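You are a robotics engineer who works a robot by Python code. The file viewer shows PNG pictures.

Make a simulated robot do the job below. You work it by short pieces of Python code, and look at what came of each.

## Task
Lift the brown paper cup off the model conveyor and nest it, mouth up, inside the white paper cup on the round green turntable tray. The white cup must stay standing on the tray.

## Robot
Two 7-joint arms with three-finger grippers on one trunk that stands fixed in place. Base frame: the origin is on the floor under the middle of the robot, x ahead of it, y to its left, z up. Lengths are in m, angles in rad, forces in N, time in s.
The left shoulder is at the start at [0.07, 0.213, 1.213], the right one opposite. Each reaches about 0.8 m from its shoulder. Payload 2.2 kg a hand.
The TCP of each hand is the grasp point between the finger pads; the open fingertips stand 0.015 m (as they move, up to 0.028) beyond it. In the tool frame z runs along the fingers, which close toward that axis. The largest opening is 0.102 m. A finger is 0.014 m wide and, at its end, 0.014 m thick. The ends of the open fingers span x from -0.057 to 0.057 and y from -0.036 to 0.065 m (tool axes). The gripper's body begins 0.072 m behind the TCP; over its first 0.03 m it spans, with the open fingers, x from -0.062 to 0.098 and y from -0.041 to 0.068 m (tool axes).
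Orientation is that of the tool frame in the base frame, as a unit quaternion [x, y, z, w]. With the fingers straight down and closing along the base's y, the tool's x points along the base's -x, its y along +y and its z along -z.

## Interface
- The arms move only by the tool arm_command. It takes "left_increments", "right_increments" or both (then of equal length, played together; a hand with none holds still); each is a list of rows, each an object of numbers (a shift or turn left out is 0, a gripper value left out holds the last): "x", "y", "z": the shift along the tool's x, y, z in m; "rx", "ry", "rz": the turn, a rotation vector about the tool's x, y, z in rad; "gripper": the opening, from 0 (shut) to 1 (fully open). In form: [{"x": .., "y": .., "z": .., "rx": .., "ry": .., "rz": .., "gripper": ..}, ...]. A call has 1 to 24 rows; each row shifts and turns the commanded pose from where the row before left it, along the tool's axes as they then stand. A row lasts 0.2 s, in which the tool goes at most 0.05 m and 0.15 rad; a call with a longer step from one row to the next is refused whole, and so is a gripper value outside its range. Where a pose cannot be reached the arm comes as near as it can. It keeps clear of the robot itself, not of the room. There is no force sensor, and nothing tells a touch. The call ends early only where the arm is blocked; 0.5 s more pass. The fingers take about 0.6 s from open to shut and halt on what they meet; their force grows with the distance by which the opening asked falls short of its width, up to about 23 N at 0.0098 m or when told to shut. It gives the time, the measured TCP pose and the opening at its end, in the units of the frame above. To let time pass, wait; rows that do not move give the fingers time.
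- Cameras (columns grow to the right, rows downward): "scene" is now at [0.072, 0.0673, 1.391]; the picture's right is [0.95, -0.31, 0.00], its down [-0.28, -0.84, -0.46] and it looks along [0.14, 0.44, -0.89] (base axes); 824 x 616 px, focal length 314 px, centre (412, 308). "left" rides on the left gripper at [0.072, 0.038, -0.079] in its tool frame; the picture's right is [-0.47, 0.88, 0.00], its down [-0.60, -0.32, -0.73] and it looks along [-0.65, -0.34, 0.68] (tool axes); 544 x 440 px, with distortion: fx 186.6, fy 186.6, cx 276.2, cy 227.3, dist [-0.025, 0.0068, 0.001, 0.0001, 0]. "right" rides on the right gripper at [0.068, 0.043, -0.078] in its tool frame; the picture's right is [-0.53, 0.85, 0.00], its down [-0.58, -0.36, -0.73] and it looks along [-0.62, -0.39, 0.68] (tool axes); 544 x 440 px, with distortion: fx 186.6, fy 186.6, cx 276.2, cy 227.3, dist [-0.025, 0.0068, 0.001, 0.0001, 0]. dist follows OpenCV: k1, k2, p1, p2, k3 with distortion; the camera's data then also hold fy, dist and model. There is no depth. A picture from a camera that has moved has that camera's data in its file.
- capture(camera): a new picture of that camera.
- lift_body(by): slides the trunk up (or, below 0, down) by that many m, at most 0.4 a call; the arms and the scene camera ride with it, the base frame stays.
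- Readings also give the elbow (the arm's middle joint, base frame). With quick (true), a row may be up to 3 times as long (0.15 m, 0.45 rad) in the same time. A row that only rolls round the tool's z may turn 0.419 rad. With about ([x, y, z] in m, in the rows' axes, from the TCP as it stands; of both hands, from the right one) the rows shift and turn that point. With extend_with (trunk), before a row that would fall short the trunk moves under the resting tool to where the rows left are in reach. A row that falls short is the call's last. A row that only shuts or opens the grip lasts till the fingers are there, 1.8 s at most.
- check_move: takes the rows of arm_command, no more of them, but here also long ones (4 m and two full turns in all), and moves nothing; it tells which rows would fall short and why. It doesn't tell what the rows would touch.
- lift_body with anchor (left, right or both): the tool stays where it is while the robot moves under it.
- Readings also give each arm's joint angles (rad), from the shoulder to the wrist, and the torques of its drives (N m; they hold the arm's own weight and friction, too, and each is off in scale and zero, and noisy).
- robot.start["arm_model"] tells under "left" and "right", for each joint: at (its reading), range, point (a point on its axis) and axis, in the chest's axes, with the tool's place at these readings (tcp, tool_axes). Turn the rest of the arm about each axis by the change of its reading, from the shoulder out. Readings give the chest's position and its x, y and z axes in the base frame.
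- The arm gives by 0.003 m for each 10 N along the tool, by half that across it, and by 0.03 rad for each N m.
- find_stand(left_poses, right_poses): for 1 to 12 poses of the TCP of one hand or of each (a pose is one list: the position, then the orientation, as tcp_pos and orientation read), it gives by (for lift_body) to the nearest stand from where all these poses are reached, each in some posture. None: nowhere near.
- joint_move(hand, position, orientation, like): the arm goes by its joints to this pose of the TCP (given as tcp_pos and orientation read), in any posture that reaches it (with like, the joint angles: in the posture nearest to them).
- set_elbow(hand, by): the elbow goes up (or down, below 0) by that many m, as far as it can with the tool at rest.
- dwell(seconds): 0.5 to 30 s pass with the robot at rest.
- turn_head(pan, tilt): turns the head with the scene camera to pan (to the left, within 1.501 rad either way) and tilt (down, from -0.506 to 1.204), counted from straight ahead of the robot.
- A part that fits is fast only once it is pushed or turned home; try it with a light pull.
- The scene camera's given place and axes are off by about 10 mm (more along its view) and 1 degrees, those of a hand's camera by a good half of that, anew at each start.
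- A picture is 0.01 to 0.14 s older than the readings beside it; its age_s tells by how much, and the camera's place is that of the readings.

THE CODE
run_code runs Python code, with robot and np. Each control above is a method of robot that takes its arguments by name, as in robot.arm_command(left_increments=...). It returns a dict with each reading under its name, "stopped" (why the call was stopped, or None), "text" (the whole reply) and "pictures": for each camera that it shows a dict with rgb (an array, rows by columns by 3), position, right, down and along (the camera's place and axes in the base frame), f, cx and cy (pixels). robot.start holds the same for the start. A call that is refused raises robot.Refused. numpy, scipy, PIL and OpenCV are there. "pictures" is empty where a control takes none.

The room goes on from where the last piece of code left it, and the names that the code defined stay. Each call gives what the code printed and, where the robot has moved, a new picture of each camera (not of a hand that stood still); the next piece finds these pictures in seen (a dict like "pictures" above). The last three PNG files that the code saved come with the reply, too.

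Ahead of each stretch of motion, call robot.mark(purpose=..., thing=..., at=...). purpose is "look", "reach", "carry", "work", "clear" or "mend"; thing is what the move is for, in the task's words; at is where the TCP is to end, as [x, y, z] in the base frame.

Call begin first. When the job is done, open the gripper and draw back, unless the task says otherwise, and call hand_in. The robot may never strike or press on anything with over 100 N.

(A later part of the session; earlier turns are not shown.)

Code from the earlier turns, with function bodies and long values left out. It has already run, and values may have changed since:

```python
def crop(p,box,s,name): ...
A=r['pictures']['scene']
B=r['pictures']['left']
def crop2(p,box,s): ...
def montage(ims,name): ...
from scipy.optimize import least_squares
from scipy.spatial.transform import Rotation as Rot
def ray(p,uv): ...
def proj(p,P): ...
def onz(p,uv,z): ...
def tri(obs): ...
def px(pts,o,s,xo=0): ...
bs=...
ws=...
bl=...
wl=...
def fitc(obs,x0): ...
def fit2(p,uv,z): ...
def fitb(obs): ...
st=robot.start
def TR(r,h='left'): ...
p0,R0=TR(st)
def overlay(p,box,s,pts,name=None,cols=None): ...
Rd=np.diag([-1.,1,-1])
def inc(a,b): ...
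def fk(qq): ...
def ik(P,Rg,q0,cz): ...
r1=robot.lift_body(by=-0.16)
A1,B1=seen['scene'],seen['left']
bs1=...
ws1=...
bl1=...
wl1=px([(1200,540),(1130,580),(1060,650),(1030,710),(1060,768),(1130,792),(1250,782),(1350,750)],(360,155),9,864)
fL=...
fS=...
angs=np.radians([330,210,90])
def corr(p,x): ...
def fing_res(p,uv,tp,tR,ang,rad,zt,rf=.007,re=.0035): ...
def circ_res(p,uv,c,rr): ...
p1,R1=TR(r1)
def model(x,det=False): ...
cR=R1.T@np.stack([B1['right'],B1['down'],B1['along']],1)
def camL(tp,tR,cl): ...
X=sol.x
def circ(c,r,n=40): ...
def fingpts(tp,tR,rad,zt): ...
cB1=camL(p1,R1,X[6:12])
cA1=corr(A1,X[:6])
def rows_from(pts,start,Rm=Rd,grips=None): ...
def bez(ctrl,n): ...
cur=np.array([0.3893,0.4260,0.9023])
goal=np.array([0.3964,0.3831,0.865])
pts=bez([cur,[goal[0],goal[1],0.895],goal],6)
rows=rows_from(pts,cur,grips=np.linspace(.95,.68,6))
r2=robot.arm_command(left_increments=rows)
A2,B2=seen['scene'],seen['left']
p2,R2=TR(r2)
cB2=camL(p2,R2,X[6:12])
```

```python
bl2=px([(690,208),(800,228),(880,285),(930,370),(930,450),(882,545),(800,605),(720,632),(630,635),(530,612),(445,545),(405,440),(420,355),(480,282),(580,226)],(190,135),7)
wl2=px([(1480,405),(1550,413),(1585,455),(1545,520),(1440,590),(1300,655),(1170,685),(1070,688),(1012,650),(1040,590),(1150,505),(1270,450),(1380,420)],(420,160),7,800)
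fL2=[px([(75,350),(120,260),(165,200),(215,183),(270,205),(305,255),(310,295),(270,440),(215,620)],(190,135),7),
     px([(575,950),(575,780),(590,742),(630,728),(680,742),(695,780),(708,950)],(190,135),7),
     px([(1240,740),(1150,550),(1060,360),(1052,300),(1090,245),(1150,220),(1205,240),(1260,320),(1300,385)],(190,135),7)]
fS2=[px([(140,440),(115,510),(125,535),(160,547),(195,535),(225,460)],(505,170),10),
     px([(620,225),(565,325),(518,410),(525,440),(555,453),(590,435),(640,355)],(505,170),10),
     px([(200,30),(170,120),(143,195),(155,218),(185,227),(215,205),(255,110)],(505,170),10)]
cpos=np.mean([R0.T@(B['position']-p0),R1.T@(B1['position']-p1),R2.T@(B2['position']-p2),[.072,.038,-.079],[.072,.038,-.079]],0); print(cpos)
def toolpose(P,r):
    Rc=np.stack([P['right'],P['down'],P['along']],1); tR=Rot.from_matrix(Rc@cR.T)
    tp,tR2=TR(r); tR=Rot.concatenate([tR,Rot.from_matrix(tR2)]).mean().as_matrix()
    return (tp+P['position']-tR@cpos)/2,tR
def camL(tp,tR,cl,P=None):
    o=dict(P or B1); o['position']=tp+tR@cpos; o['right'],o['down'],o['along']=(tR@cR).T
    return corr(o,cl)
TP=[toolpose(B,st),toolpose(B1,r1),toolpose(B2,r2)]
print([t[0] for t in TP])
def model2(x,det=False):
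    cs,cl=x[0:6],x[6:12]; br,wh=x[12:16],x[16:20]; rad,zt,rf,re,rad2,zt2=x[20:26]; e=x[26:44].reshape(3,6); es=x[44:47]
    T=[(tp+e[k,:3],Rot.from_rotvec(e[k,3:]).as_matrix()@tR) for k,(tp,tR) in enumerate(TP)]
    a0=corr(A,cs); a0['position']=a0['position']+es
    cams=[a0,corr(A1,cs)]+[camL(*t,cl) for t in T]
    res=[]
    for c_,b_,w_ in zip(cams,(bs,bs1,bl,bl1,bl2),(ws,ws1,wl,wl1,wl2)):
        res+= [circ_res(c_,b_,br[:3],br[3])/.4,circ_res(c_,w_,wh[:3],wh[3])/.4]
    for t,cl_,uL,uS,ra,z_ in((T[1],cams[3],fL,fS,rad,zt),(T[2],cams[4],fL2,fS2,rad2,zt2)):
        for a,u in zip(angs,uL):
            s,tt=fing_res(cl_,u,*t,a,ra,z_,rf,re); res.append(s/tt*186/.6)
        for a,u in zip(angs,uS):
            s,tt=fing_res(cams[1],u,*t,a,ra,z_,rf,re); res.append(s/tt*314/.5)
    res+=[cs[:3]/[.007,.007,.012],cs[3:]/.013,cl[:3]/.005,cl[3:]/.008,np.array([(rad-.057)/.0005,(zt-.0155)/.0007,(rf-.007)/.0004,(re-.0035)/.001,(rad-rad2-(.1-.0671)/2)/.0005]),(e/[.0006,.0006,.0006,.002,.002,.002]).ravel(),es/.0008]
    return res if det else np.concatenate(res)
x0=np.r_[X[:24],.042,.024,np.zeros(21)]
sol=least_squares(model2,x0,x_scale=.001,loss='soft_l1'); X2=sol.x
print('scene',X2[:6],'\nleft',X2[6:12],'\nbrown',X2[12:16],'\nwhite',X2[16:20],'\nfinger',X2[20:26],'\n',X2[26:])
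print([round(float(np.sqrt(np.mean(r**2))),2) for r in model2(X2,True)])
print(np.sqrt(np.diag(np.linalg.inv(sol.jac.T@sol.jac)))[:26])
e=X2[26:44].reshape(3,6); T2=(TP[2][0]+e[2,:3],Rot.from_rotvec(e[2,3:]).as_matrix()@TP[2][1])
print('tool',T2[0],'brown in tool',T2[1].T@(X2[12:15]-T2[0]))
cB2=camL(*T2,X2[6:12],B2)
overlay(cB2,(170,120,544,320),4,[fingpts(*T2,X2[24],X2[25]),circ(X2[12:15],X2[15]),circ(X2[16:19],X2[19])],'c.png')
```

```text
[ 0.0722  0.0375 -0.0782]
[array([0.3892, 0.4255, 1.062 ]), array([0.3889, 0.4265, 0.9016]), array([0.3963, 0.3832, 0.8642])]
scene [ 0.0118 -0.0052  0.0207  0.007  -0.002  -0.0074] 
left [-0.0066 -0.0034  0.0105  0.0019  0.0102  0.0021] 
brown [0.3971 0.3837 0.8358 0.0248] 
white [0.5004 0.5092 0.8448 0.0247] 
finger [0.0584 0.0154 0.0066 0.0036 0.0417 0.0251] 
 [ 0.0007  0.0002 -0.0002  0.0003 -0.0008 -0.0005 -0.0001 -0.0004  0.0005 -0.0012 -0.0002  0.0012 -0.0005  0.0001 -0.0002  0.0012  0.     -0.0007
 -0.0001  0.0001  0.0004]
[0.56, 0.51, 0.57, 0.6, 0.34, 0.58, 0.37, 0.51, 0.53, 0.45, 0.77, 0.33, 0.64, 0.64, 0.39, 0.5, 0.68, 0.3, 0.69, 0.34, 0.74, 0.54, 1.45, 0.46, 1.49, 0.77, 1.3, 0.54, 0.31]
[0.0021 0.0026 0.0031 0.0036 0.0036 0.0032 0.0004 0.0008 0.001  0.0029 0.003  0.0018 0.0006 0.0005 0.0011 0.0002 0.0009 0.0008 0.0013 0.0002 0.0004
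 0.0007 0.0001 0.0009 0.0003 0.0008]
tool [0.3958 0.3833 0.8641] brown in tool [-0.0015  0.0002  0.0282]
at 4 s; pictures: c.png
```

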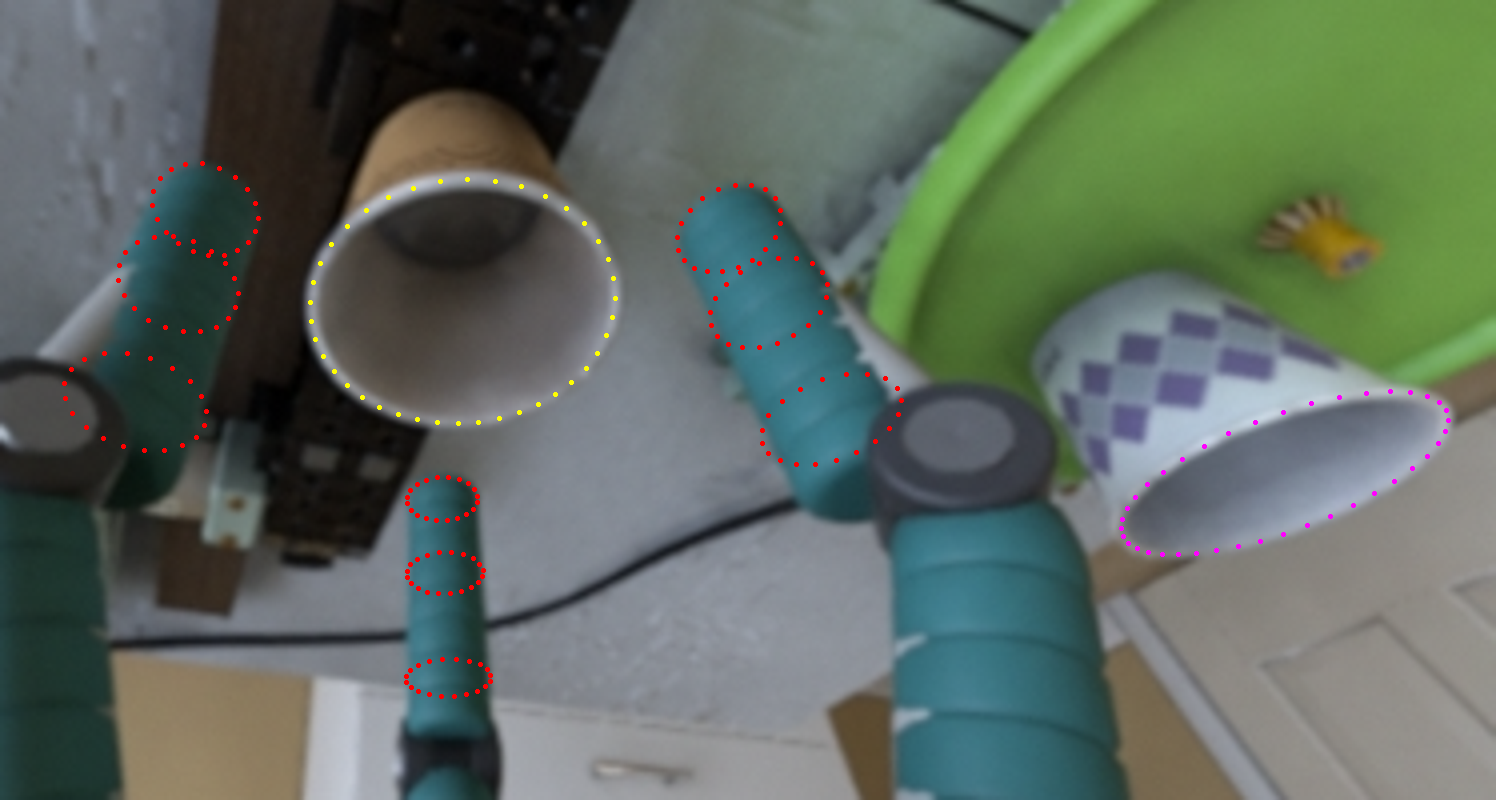

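```python
cur=goal.copy()
g1=cur+[0.0012,0.0002,-0.011]
robot.mark(purpose='reach',thing='brown paper cup',at=[float(v) for v in g1])
rows=rows_from([cur+(g1-cur)*.6,g1,g1,g1],cur,grips=[None,.63,.57,.48])
r3=robot.arm_command(left_increments=rows); print(r3['text']); cur=g1
A3=robot.capture(camera='scene')['pictures']['scene']; B3=robot.capture(camera='left')['pictures']['left']
montage([crop2(B3,(190,135,400,275),5),crop2(A3,(505,170,585,245),9)],'a.png')
```

```text
time_s: 5.6
left_tcp_pos: [0.3969, 0.3832, 0.8534]
left_orientation: [0.0, 1.0, 0.002, 0.003]
left_grip_width: 0.048
left_joint angles: [-0.506, 1.939, 0.339, 1.974, 1.794, -1.271, 0.524]
left_joint torques: [8.22, 9.31, 6.14, -1.58, -0.02, -0.02, 0.0]
left_elbow: [0.1497, 0.4902, 1.1419]
right_tcp_pos: [0.4135, 0.0244, 0.9683]
right_orientation: [0.0, 1.0, 0.0, 0.0]
right_grip_width: 0.0998
right_joint angles: [1.801, 0.201, -1.417, 1.649, -1.326, 1.749, -1.655]
right_joint torques: [13.75, 0.37, 8.05, -1.17, -0.05, 0.04, 0.03]
right_elbow: [0.3619, -0.2483, 1.1254]
left joints allow a turn about the tool's z of: [3.491, -2.793]
trunk travel left (down, up): [-0.59, 0.35]
chest position: [-0.0005, -0.0003, 1.0544]
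chest axes: [[1.0, 0.0, 0.0001], [0.0, 1.0, 0.0001], [-0.0001, -0.0001, 1.0]]
head pan, tilt: [1.255, 1.089]
at 6 s; pictures: scene, left, a.png
```

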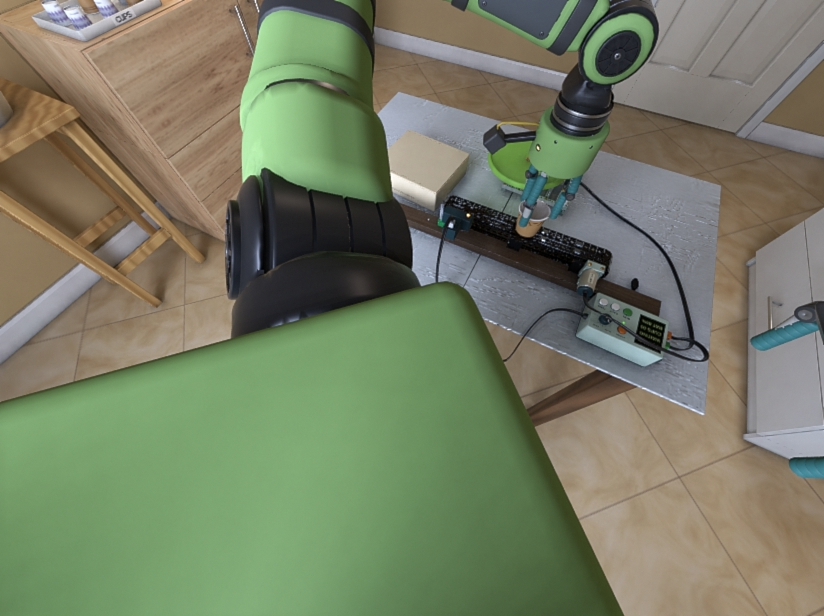

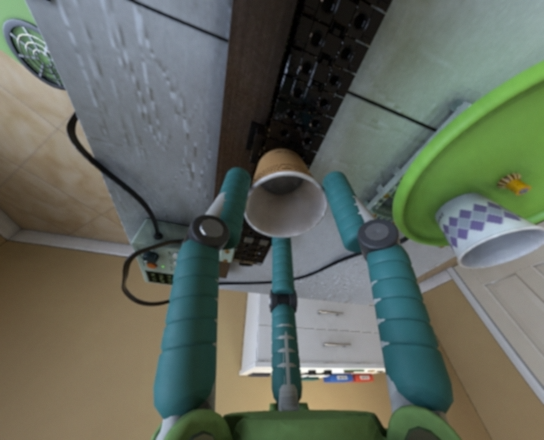

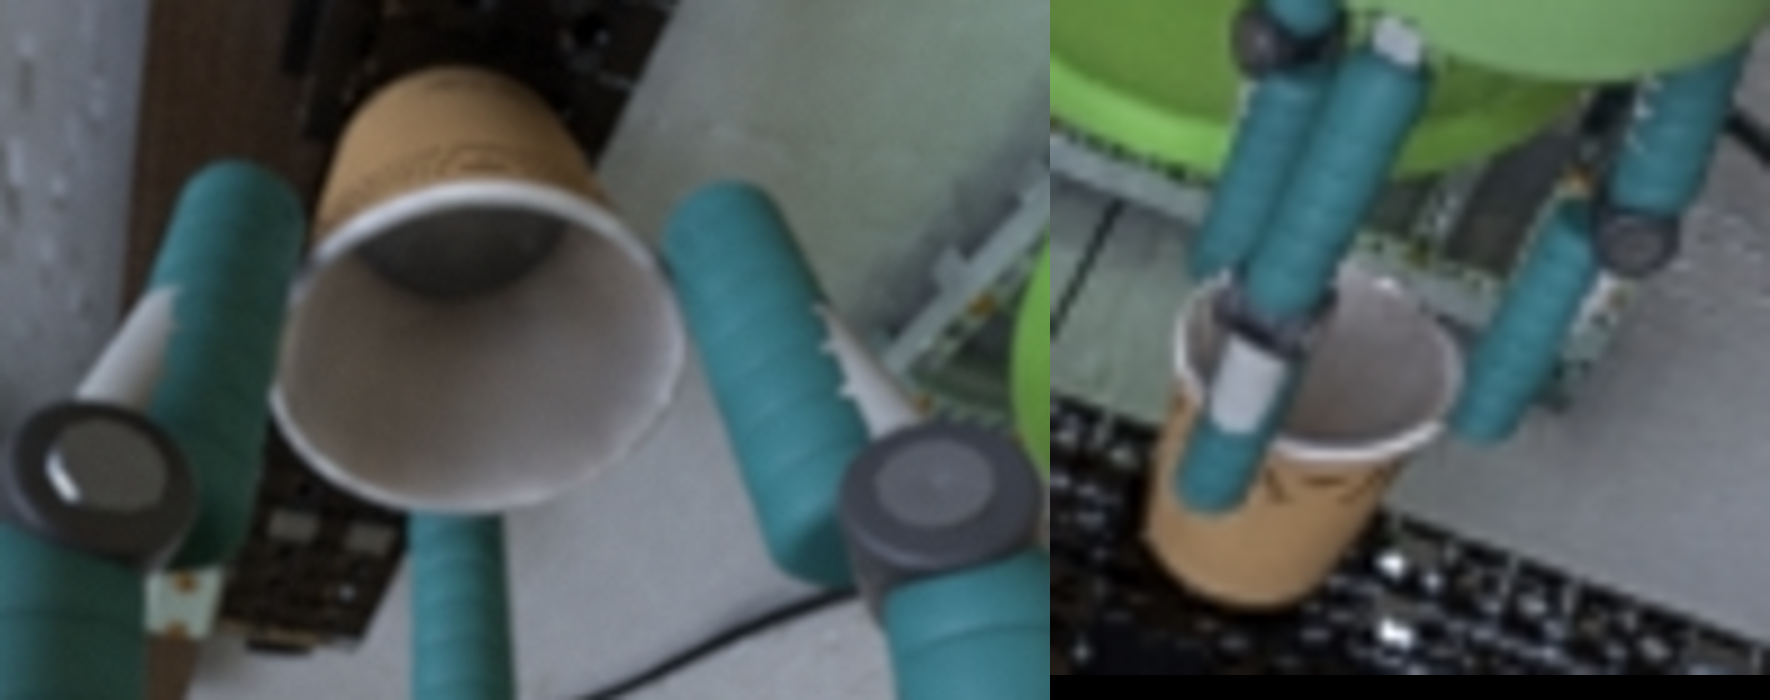

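```python
crop2(B3,(215,140,355,255),11).save('a.png')
cA1=corr(A1,X2[:6])
bsb1=px([(80,580),(105,650),(170,705),(270,728),(350,705)],(510,192),16)
wsb1=px([(840,590),(860,640),(920,685),(1000,700),(1080,685)],(528,130),16,720)
blb2=px([(520,125),(570,75),(655,50),(740,72),(790,120)],(190,135),7)
wlb2=px([(858,350),(900,280),(980,225),(1050,197),(1110,195)],(420,160),7,800)
for nm,c,obs in (('brown',X2[12:14],[(cA1,bsb1),(cB2,blb2)]),('white',X2[16:18],[(cA1,wsb1),(cB2,wlb2)])):
    s=least_squares(lambda x:np.concatenate([circ_res(p,uv,[c[0],c[1],x[0]],x[1]) for p,uv in obs]),[.785,.017],x_scale=.001)
    print(nm,s.x,s.fun)
bin2=px([(520,290),(570,340),(660,365),(740,345),(800,275)],(190,135),7)
s=least_squares(lambda x:circ_res(cB2,bin2,[X2[12],X2[13],x[0]],x[1]),[.79,.017],x_scale=.001); print('inner floor',s.x,s.fun)
```

```text
brown [0.789  0.0185] [ 0.3365  0.0714 -0.2119 -0.1917  0.2015  0.5031  0.2175 -0.0516 -0.2741 -0.4891]
white [-2.5905  4.7318] [-2.6595 -0.0116  1.6337  1.0541 -1.3564 -2.767   2.8516  3.5384  1.4428 -3.0983]
inner floor [0.7963 0.0174] [ 0.7053  0.8376  0.1356 -0.8008 -0.8705]
at 6 s; pictures: a.png
```

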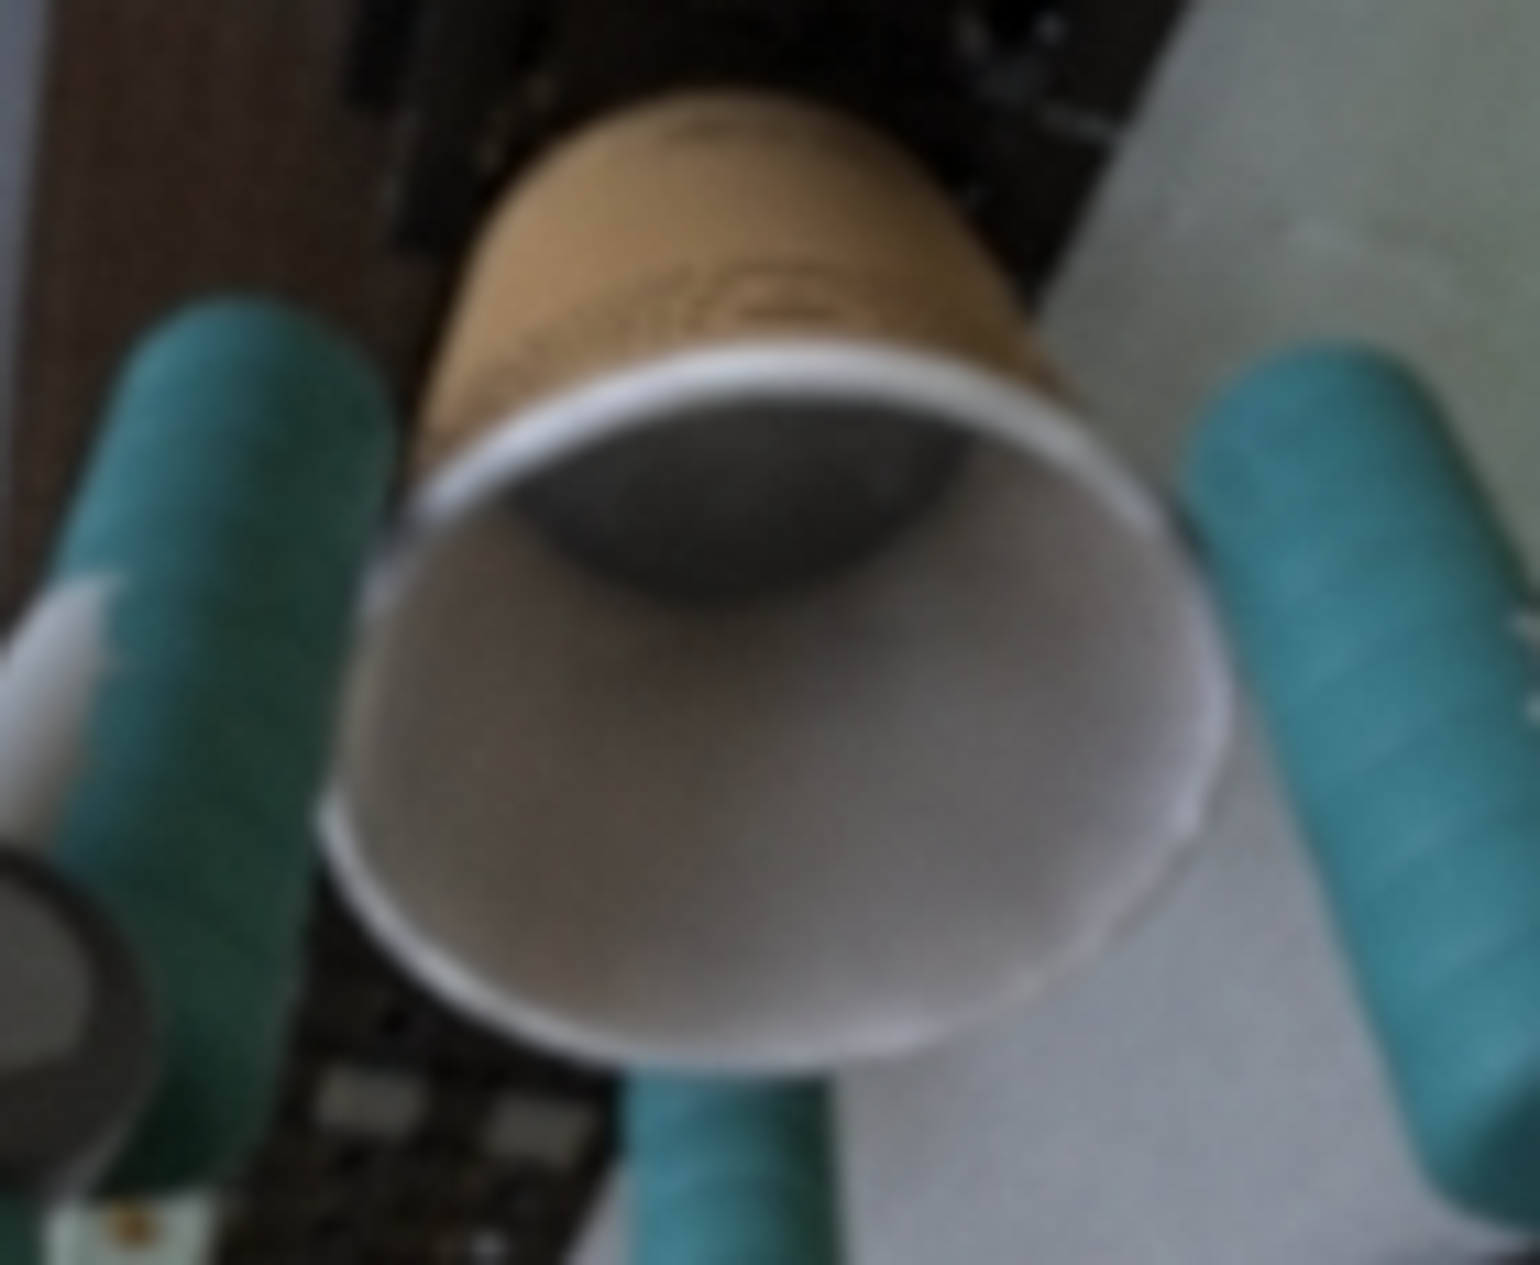

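```python
bl3=px([(800,368),(930,385),(1060,440),(1150,530),(1205,640),(1215,730),(1185,820),(1100,935),(1020,995),(900,1045),(760,1060),(620,1050),(480,1005),(390,925),(335,835),(440,510),(540,432),(660,385)],(215,140),11)
blb3=px([(490,220),(550,150),(640,100),(730,88),(820,105),(890,155),(940,215)],(215,140),11)
fL3=[px([(60,560),(125,365),(170,315),(240,292),(320,315),(380,380),(397,440),(360,620),(310,850),(275,1090)],(215,140),11),
     px([(622,1120),(628,1240),(835,1120),(845,1240)],(215,140),11),
     px([(1410,1150),(1320,890),(1240,660),(1185,500),(1195,420),(1250,365),(1330,342),(1410,370),(1470,460),(1530,590)],(215,140),11)]
I=(np.zeros(3),np.eye(3)); cT=camL(*I,X2[6:12],B3)   # camera in the tool frame
s=least_squares(lambda x:np.concatenate([fing_res(cT,u,*I,a,x[k],x[3],X2[22],X2[23])[0]*1000 for k,(a,u) in enumerate(zip(angs,fL3))]+[[(x[1]-x[0])*100]]),[.032,.032,.032,.027],x_scale=.001); print('fingers',s.x,s.fun)
def circ3_res(p,uv,c,n,rr):
    n=n/np.linalg.norm(n); u=np.cross(n,[0,1,0]); u/=np.linalg.norm(u); v=np.cross(n,u)
    th=np.linspace(0,2*np.pi,241); E=proj(p,c+rr*(np.cos(th)[:,None]*u+np.sin(th)[:,None]*v))
    a=E[:-1]; e=E[1:]-a
    w=uv[:,None]-a[None]; s=np.clip((w*e).sum(-1)/(e*e).sum(-1),0,1)
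    dd=np.linalg.norm(w-s[...,None]*e,axis=-1); k=dd.argmin(1); i=np.arange(len(uv))
    return dd[i,k]*np.sign(w[i,k,0]*e[k,1]-w[i,k,1]*e[k,0])
def cup_in_hand(rim,base,H=.047,rb=.0185):
    def f(x):
        n=np.array([x[3],x[4],1.]); n/=np.linalg.norm(n)
        return np.r_[circ3_res(cT,rim,x[:3],n,X2[15]),circ3_res(cT,base,x[:3]+H*n,n,rb)]
    s=least_squares(f,[0,0,.018,0,0],x_scale=[.001]*3+[.02]*2); return s.x,np.round(s.fun,1)
print('before',cup_in_hand(bl2,blb2))
print('now',cup_in_hand(bl3,blb3))
montage([crop2(A2,(510,192,560,245),14),crop2(A3,(510,192,560,245),14)],'a.png')
montage([crop2(B2,(240,138,335,205),8),crop2(B3,(240,143,335,210),8)],'b.png')
```

```text
fingers [0.0323 0.0316 0.0322 0.0284] [ 0.341   0.288   0.0558  0.1169  0.1187  0.345   0.7917  0.2935 -0.3291 -0.2239  0.8266  0.3915  0.1187  0.1223 -0.4268 -0.1757  0.1001  0.2921
  0.1293 -0.1821 -0.3122 -0.2279  0.1663  0.0052 -0.0701]
before (array([-0.0014,  0.0002,  0.0282, -0.0096,  0.0006]), array([ 0.1,  0.5, -0.1, -0.1, -0.4, -0.1, -0. ,  0.1, -0. ,  0.4,  0. , -0.2,  0.1, -0.3, -0.2, -0.1,  0. ,  0.1,  0.1,  0.2]))
now (array([-0.0003, -0.0004,  0.0172, -0.0005, -0.0456]), array([ 0.3,  0.2,  0. , -0.7, -0.4,  0.3,  0.1,  0.3,  0.4,  0.3, -0.5, -0.4,  0.3, -0.2, -0. , -0.6,  0.1,  0.3, -0.2, -0. ,  0.3,  0.3,  0.3,
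       -0.4, -0.3]))
at 6 s; pictures: a.png, b.png
```

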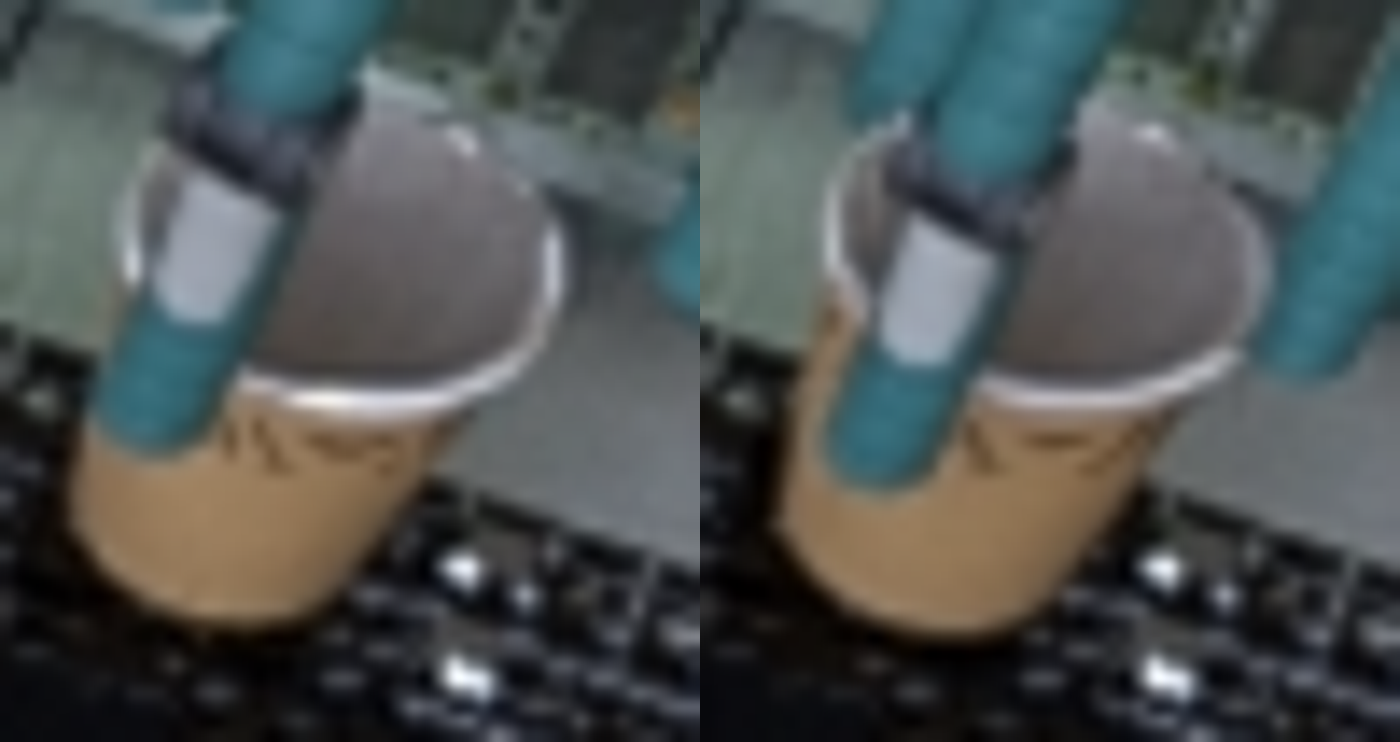

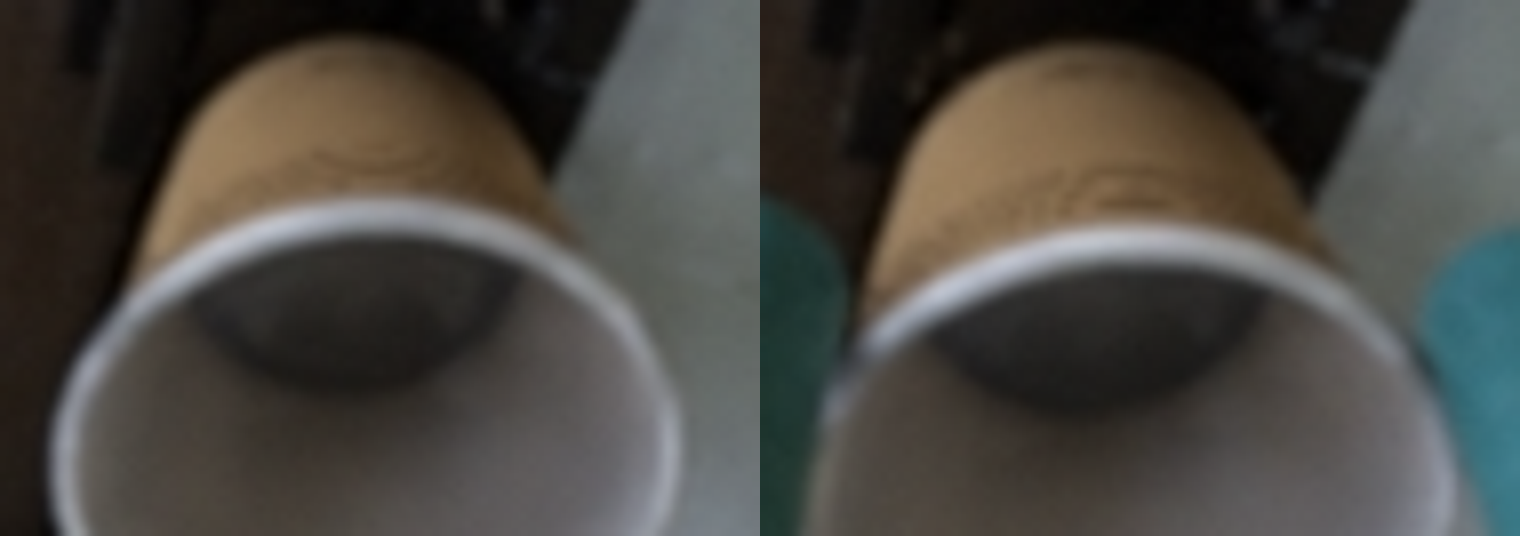

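```python
wc=X2[16:19].copy()
hov=np.array([wc[0]+0.0003,wc[1]+0.001,0.923])
robot.mark(purpose='carry',thing='brown paper cup',at=[float(wc[0]),float(wc[1]),0.876])
pts=bez([cur,cur+[0,0,.07],[cur[0]+.01,cur[1]+.012,.945],[hov[0],hov[1],.945],hov],13)
for P in pts: print(np.round(P,3),round(np.linalg.norm(P[:2]-wc[:2]),3),round(P[2]-.064,3))
rows=rows_from(pts,cur)
chk=robot.check_move(left_increments=rows)['text']; print(chk)
if chk.startswith('every row'):
    r4=robot.arm_command(left_increments=rows); print(r4['text']); cur=hov
    A4=robot.capture(camera='scene')['pictures']['scene']; B4=robot.capture(camera='left')['pictures']['left']
    crop2(B4,(215,110,355,255),9).save('a.png'); crop2(A4,(515,85,605,185),11).save('b.png')
```

```text
[0.398 0.383 0.866] 0.162 0.802
[0.399 0.385 0.881] 0.161 0.817
[0.401 0.388 0.896] 0.157 0.832
[0.406 0.394 0.91 ] 0.149 0.846
[0.415 0.404 0.921] 0.136 0.857
[0.426 0.419 0.93 ] 0.117 0.866
[0.441 0.437 0.935] 0.093 0.871
[0.457 0.457 0.937] 0.068 0.873
[0.473 0.476 0.937] 0.043 0.873
[0.486 0.492 0.935] 0.022 0.871
[0.495 0.503 0.931] 0.008 0.867
[0.5   0.509 0.927] 0.001 0.863
[0.501 0.51  0.923] 0.001 0.859
every row is in reach
time_s: 8.6
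left_tcp_pos: [0.502, 0.5111, 0.9218]
left_orientation: [0.0, 1.0, 0.001, 0.0]
left_grip_width: 0.0479
left_joint angles: [-0.857, 2.203, 0.536, 1.051, 2.129, -1.433, -0.141]
left_joint torques: [11.88, 8.67, 4.81, -3.65, -0.01, 0.07, -0.01]
left_elbow: [0.2294, 0.4478, 1.16]
right_tcp_pos: [0.4136, 0.0246, 0.9682]
right_orientation: [0.0, 1.0, 0.0, 0.0]
right_grip_width: 0.0998
right_joint angles: [1.801, 0.202, -1.417, 1.649, -1.326, 1.749, -1.655]
right_joint torques: [13.44, 0.21, 8.14, -1.51, -0.04, 0.05, 0.01]
right_elbow: [0.3619, -0.2483, 1.1254]
left joints allow a turn about the tool's z of: [2.967, -3.316]
trunk travel left (down, up): [-0.59, 0.35]
chest position: [-0.0004, -0.0001, 1.0544]
chest axes: [[1.0, 0.0, -0.0001], [0.0, 1.0, -0.0001], [0.0001, 0.0001, 1.0]]
head pan, tilt: [1.255, 1.089]
at 9 s; pictures: scene, left, a.png, b.png
```

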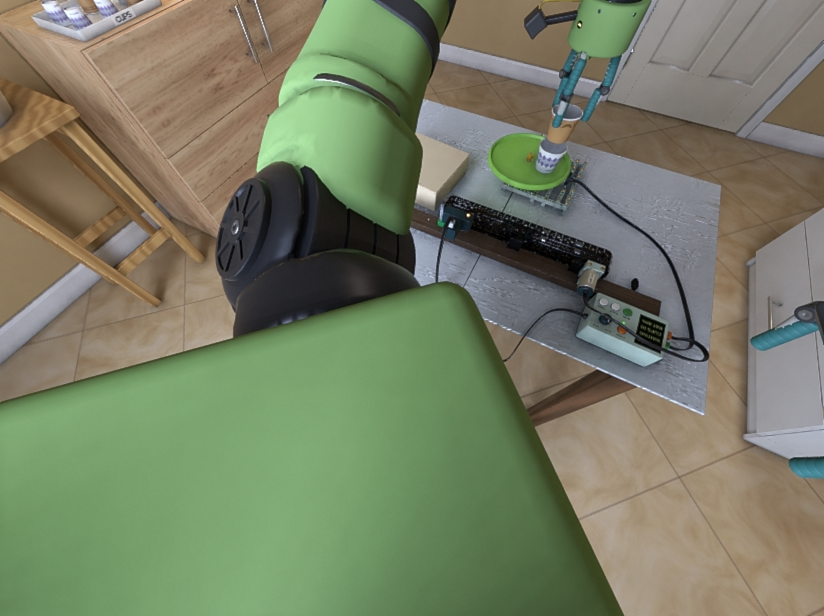

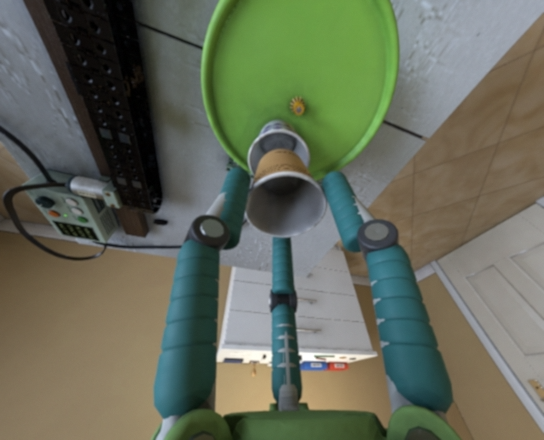

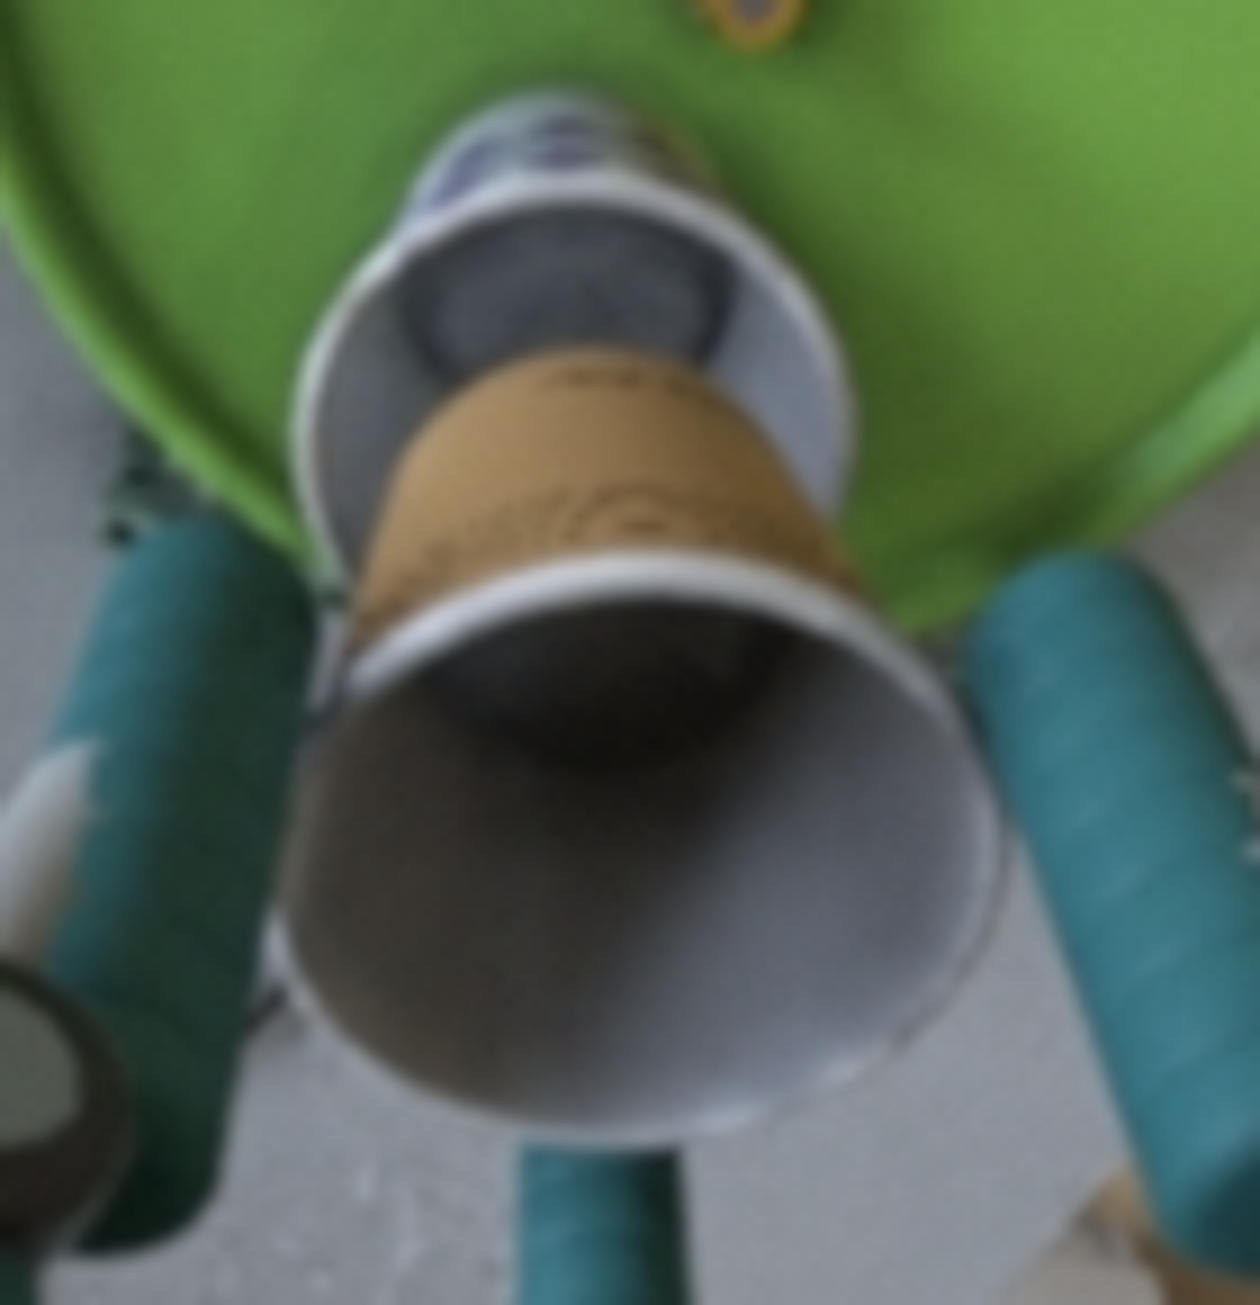

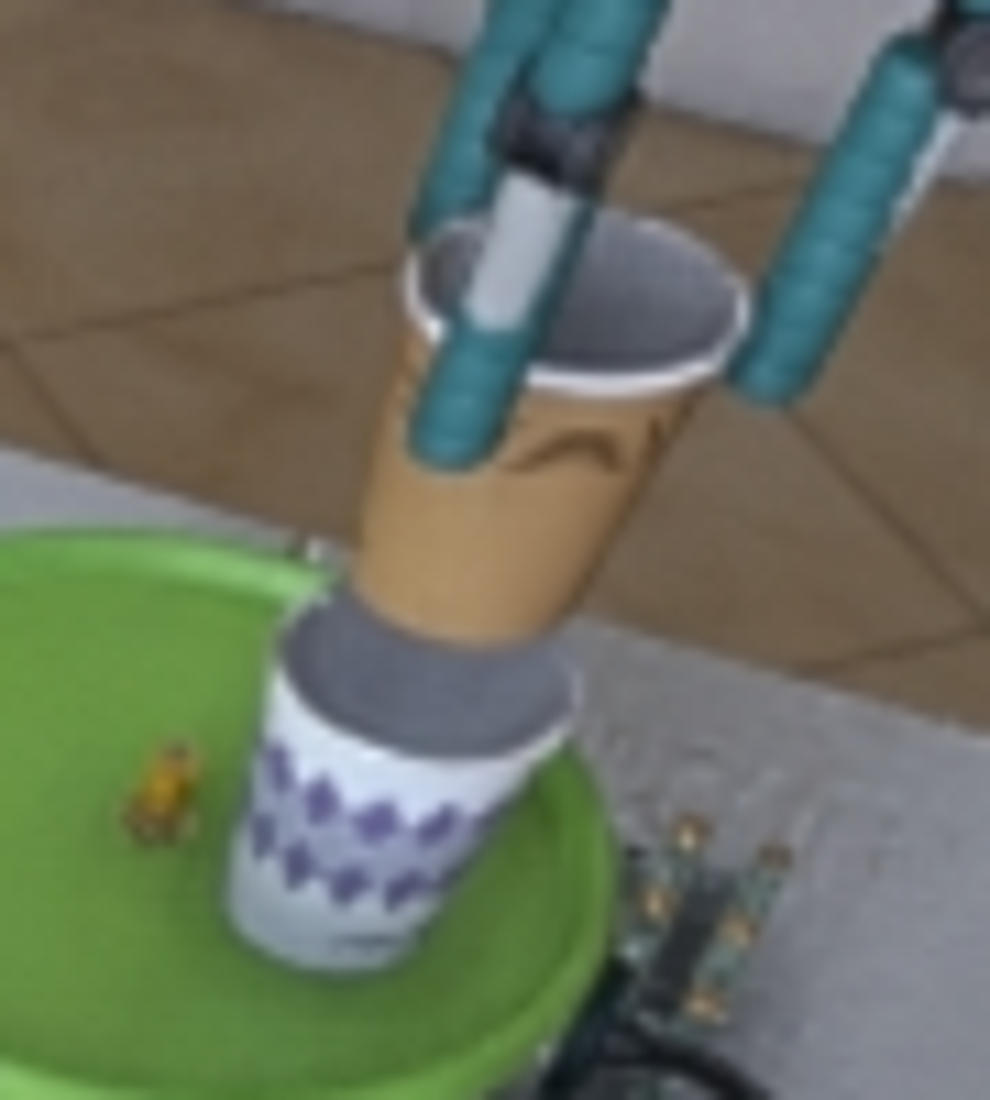

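```python
wl4=px([(575,183),(670,200),(760,255),(825,340),(845,420),(838,500),(480,200),(400,255),(335,345),(302,440),(315,540)],(215,110),9)
wlb4=px([(430,160),(480,112),(555,90),(630,105),(690,145)],(215,110),9)
bl4=px([(650,573),(760,585),(865,630),(945,705),(985,790),(993,870),(965,950),(900,1035),(835,1080),(740,1120),(620,1137),(510,1125),(390,1080),(320,1020),(278,950),(360,688),(440,625),(540,585)],(215,110),9)
blb4=px([(400,450),(450,395),(520,355),(597,343),(670,356),(730,397),(770,445)],(215,110),9)
cb,f=cup_in_hand(bl4,blb4); print('brown in hand',cb,f)
T4=toolpose(B4,r4); print(T4[0],Rot.from_matrix(Rd.T@T4[1]).as_rotvec())
cB4=camL(*T4,X2[6:12],B4)
s=least_squares(lambda x:circ_res(cB4,wl4,x,X2[19]),wc,x_scale=.001); print('white rim (r fixed)',s.x,s.fun); w4=s.x
s=least_squares(lambda x:circ_res(cB4,wl4,[x[0],x[1],wc[2]],x[2]),[*wc[:2],.025],x_scale=.001); print('white rim (z fixed)',s.x,s.fun)
def fb(x): return np.concatenate([circ_res(p,uv,[wc[0],wc[1],x[0]],x[1]) for p,uv in [(cA1,wsb1),(cB2,wlb2),(cB4,wlb4)]])
s=least_squares(fb,[.798,.018],x_scale=.001,bounds=([.77,.014],[.82,.022])); print('white base',s.x,s.fun)
n=np.array([cb[3],cb[4],1.]); n/=np.linalg.norm(n)
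rimW=T4[0]+T4[1]@cb[:3]; baseW=T4[0]+T4[1]@(cb[:3]+.047*n); print('brown rim, base',rimW,baseW)
cA4=corr(A4,X2[:6])
overlay(cA4,(515,85,605,185),11,[circ(rimW,X2[15]),circ(baseW,.0185),circ(wc,X2[19]),circ([wc[0],wc[1],s.x[0]],s.x[1])],'b.png')
```

```text
brown in hand [-0.0008 -0.0004  0.0179  0.0005 -0.0442] [ 0.1  0.1 -0.2 -0.5 -0.4  0.3  0.2  0.5  0.3  0.2 -0.1 -0.4 -0.2 -0.2 -0.  -0.4  0.2  0.4  0.2  0.   0.2  0.2  0.2 -0.4 -0.3]
[0.5021 0.5107 0.9223] [0.0001 0.0003 0.0007]
white rim (r fixed) [0.5002 0.5087 0.8475] [-0.4741 -0.2071  0.1894  0.0701  0.1275  0.0867 -0.4903  0.4677  0.9989 -0.0993 -0.7069]
white rim (z fixed) [0.5015 0.5081 0.0252] [-0.4741 -0.2071  0.1894  0.0701  0.1275  0.0867 -0.4903  0.4677  0.9989 -0.0993 -0.7069]
white base [0.7984 0.0174] [ 0.1403 -0.1246 -0.3512 -0.1742 -0.1331 -0.0436  0.1941  0.1597 -0.2442  0.137  -0.9395 -0.4388  0.3215  0.7859  0.2595]
brown rim, base [0.5028 0.5103 0.9044] [0.5028 0.5082 0.8574]
at 9 s; pictures: b.png
```

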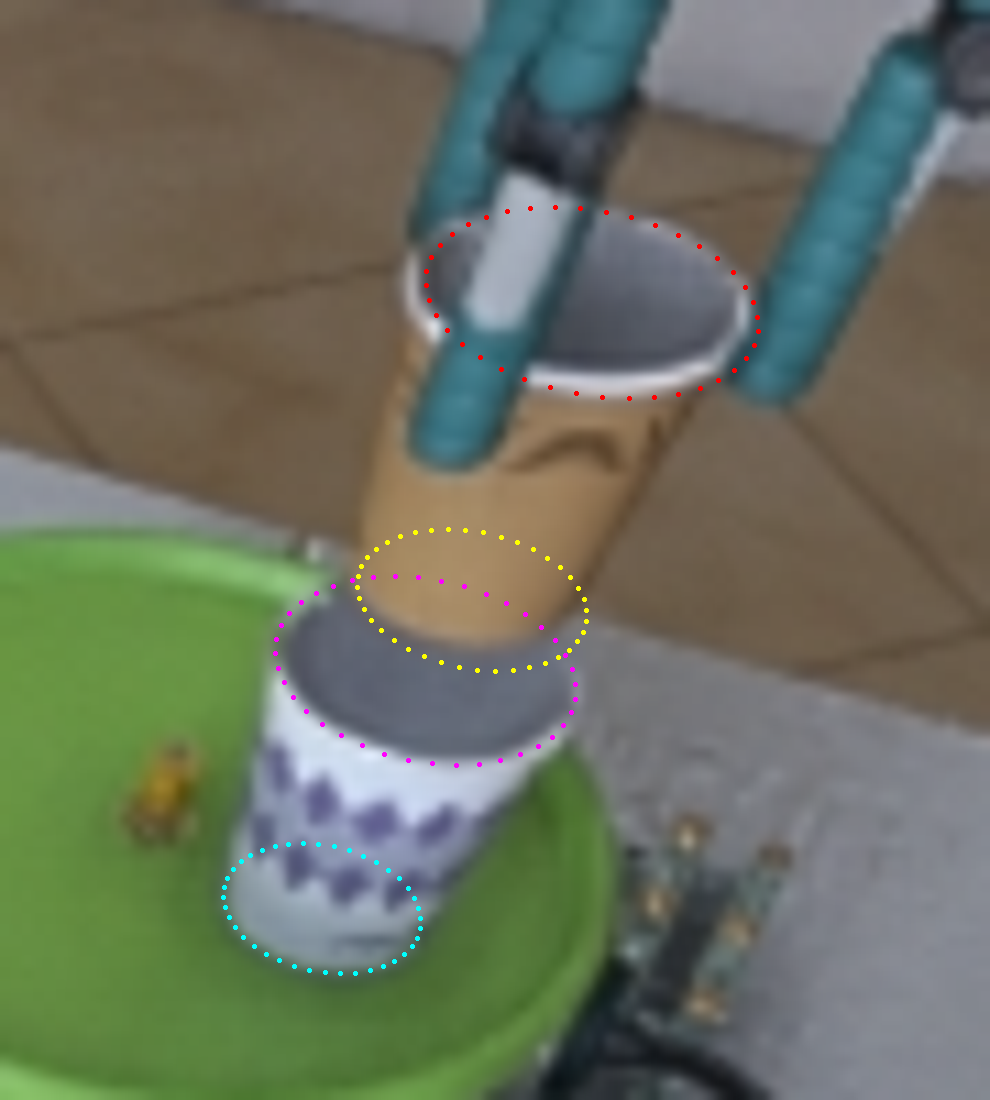

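```python
def rows_pose(poses,P0,R0_,grips=None):
    rows=[]; P,Rm=np.array(P0,float),R0_
    for i,(Q,Rq) in enumerate(poses):
        d=Rm.T@(np.array(Q)-P); w=Rot.from_matrix(Rm.T@Rq).as_rotvec()
        r=dict(zip(('x','y','z','rx','ry','rz'),map(float,np.r_[d,w])))
        if grips is not None and grips[i] is not None: r['gripper']=float(grips[i])
        rows.append(r); P,Rm=np.array(Q,float),Rq
    return rows
dxy=np.array([-0.0015,-0.0026]); dz=-0.046
fr=[.4,.8,1,1,1,1,1]; fz=[.10,.27,.47,.67,.83,.94,1]
poses=[(cur+np.r_[dxy*a,dz*b],Rd@Rot.from_rotvec([-.044*a,0,0]).as_matrix()) for a,b in zip(fr,fz)]
rows=rows_pose(poses,cur,Rd)
chk=robot.check_move(left_increments=rows)['text']; print(chk)
if chk.startswith('every row'):
    r5=robot.arm_command(left_increments=rows); print(r5['text']); cur,curR=poses[-1]
    A5=robot.capture(camera='scene')['pictures']['scene']; B5=robot.capture(camera='left')['pictures']['left']
    crop2(B5,(215,125,355,255),9).save('a.png'); crop2(A5,(515,105,595,185),13).save('b.png')
```

```text
every row is in reach
time_s: 10.4
left_tcp_pos: [0.5003, 0.5073, 0.8769]
left_orientation: [-0.001, 1.0, 0.02, -0.001]
left_grip_width: 0.0479
left_joint angles: [-0.904, 2.182, 0.508, 1.152, 2.075, -1.309, -0.07]
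left_joint torques: [12.02, 7.48, 4.69, -2.87, -0.05, 0.03, 0.08]
left_elbow: [0.2312, 0.4509, 1.1462]
right_tcp_pos: [0.4135, 0.0245, 0.9682]
right_orientation: [0.0, 1.0, 0.0, 0.0]
right_grip_width: 0.0998
right_joint angles: [1.801, 0.201, -1.417, 1.649, -1.326, 1.749, -1.655]
right_joint torques: [13.67, 0.48, 7.93, -1.34, -0.03, 0.04, -0.01]
right_elbow: [0.3619, -0.2483, 1.1254]
left joints allow a turn about the tool's z of: [2.967, -3.316]
trunk travel left (down, up): [-0.59, 0.35]
chest position: [-0.0005, -0.0002, 1.0544]
chest axes: [[1.0, 0.0, 0.0], [0.0, 1.0, 0.0], [0.0, 0.0, 1.0]]
head pan, tilt: [1.255, 1.089]
at 10 s; pictures: scene, left, a.png, b.png
```

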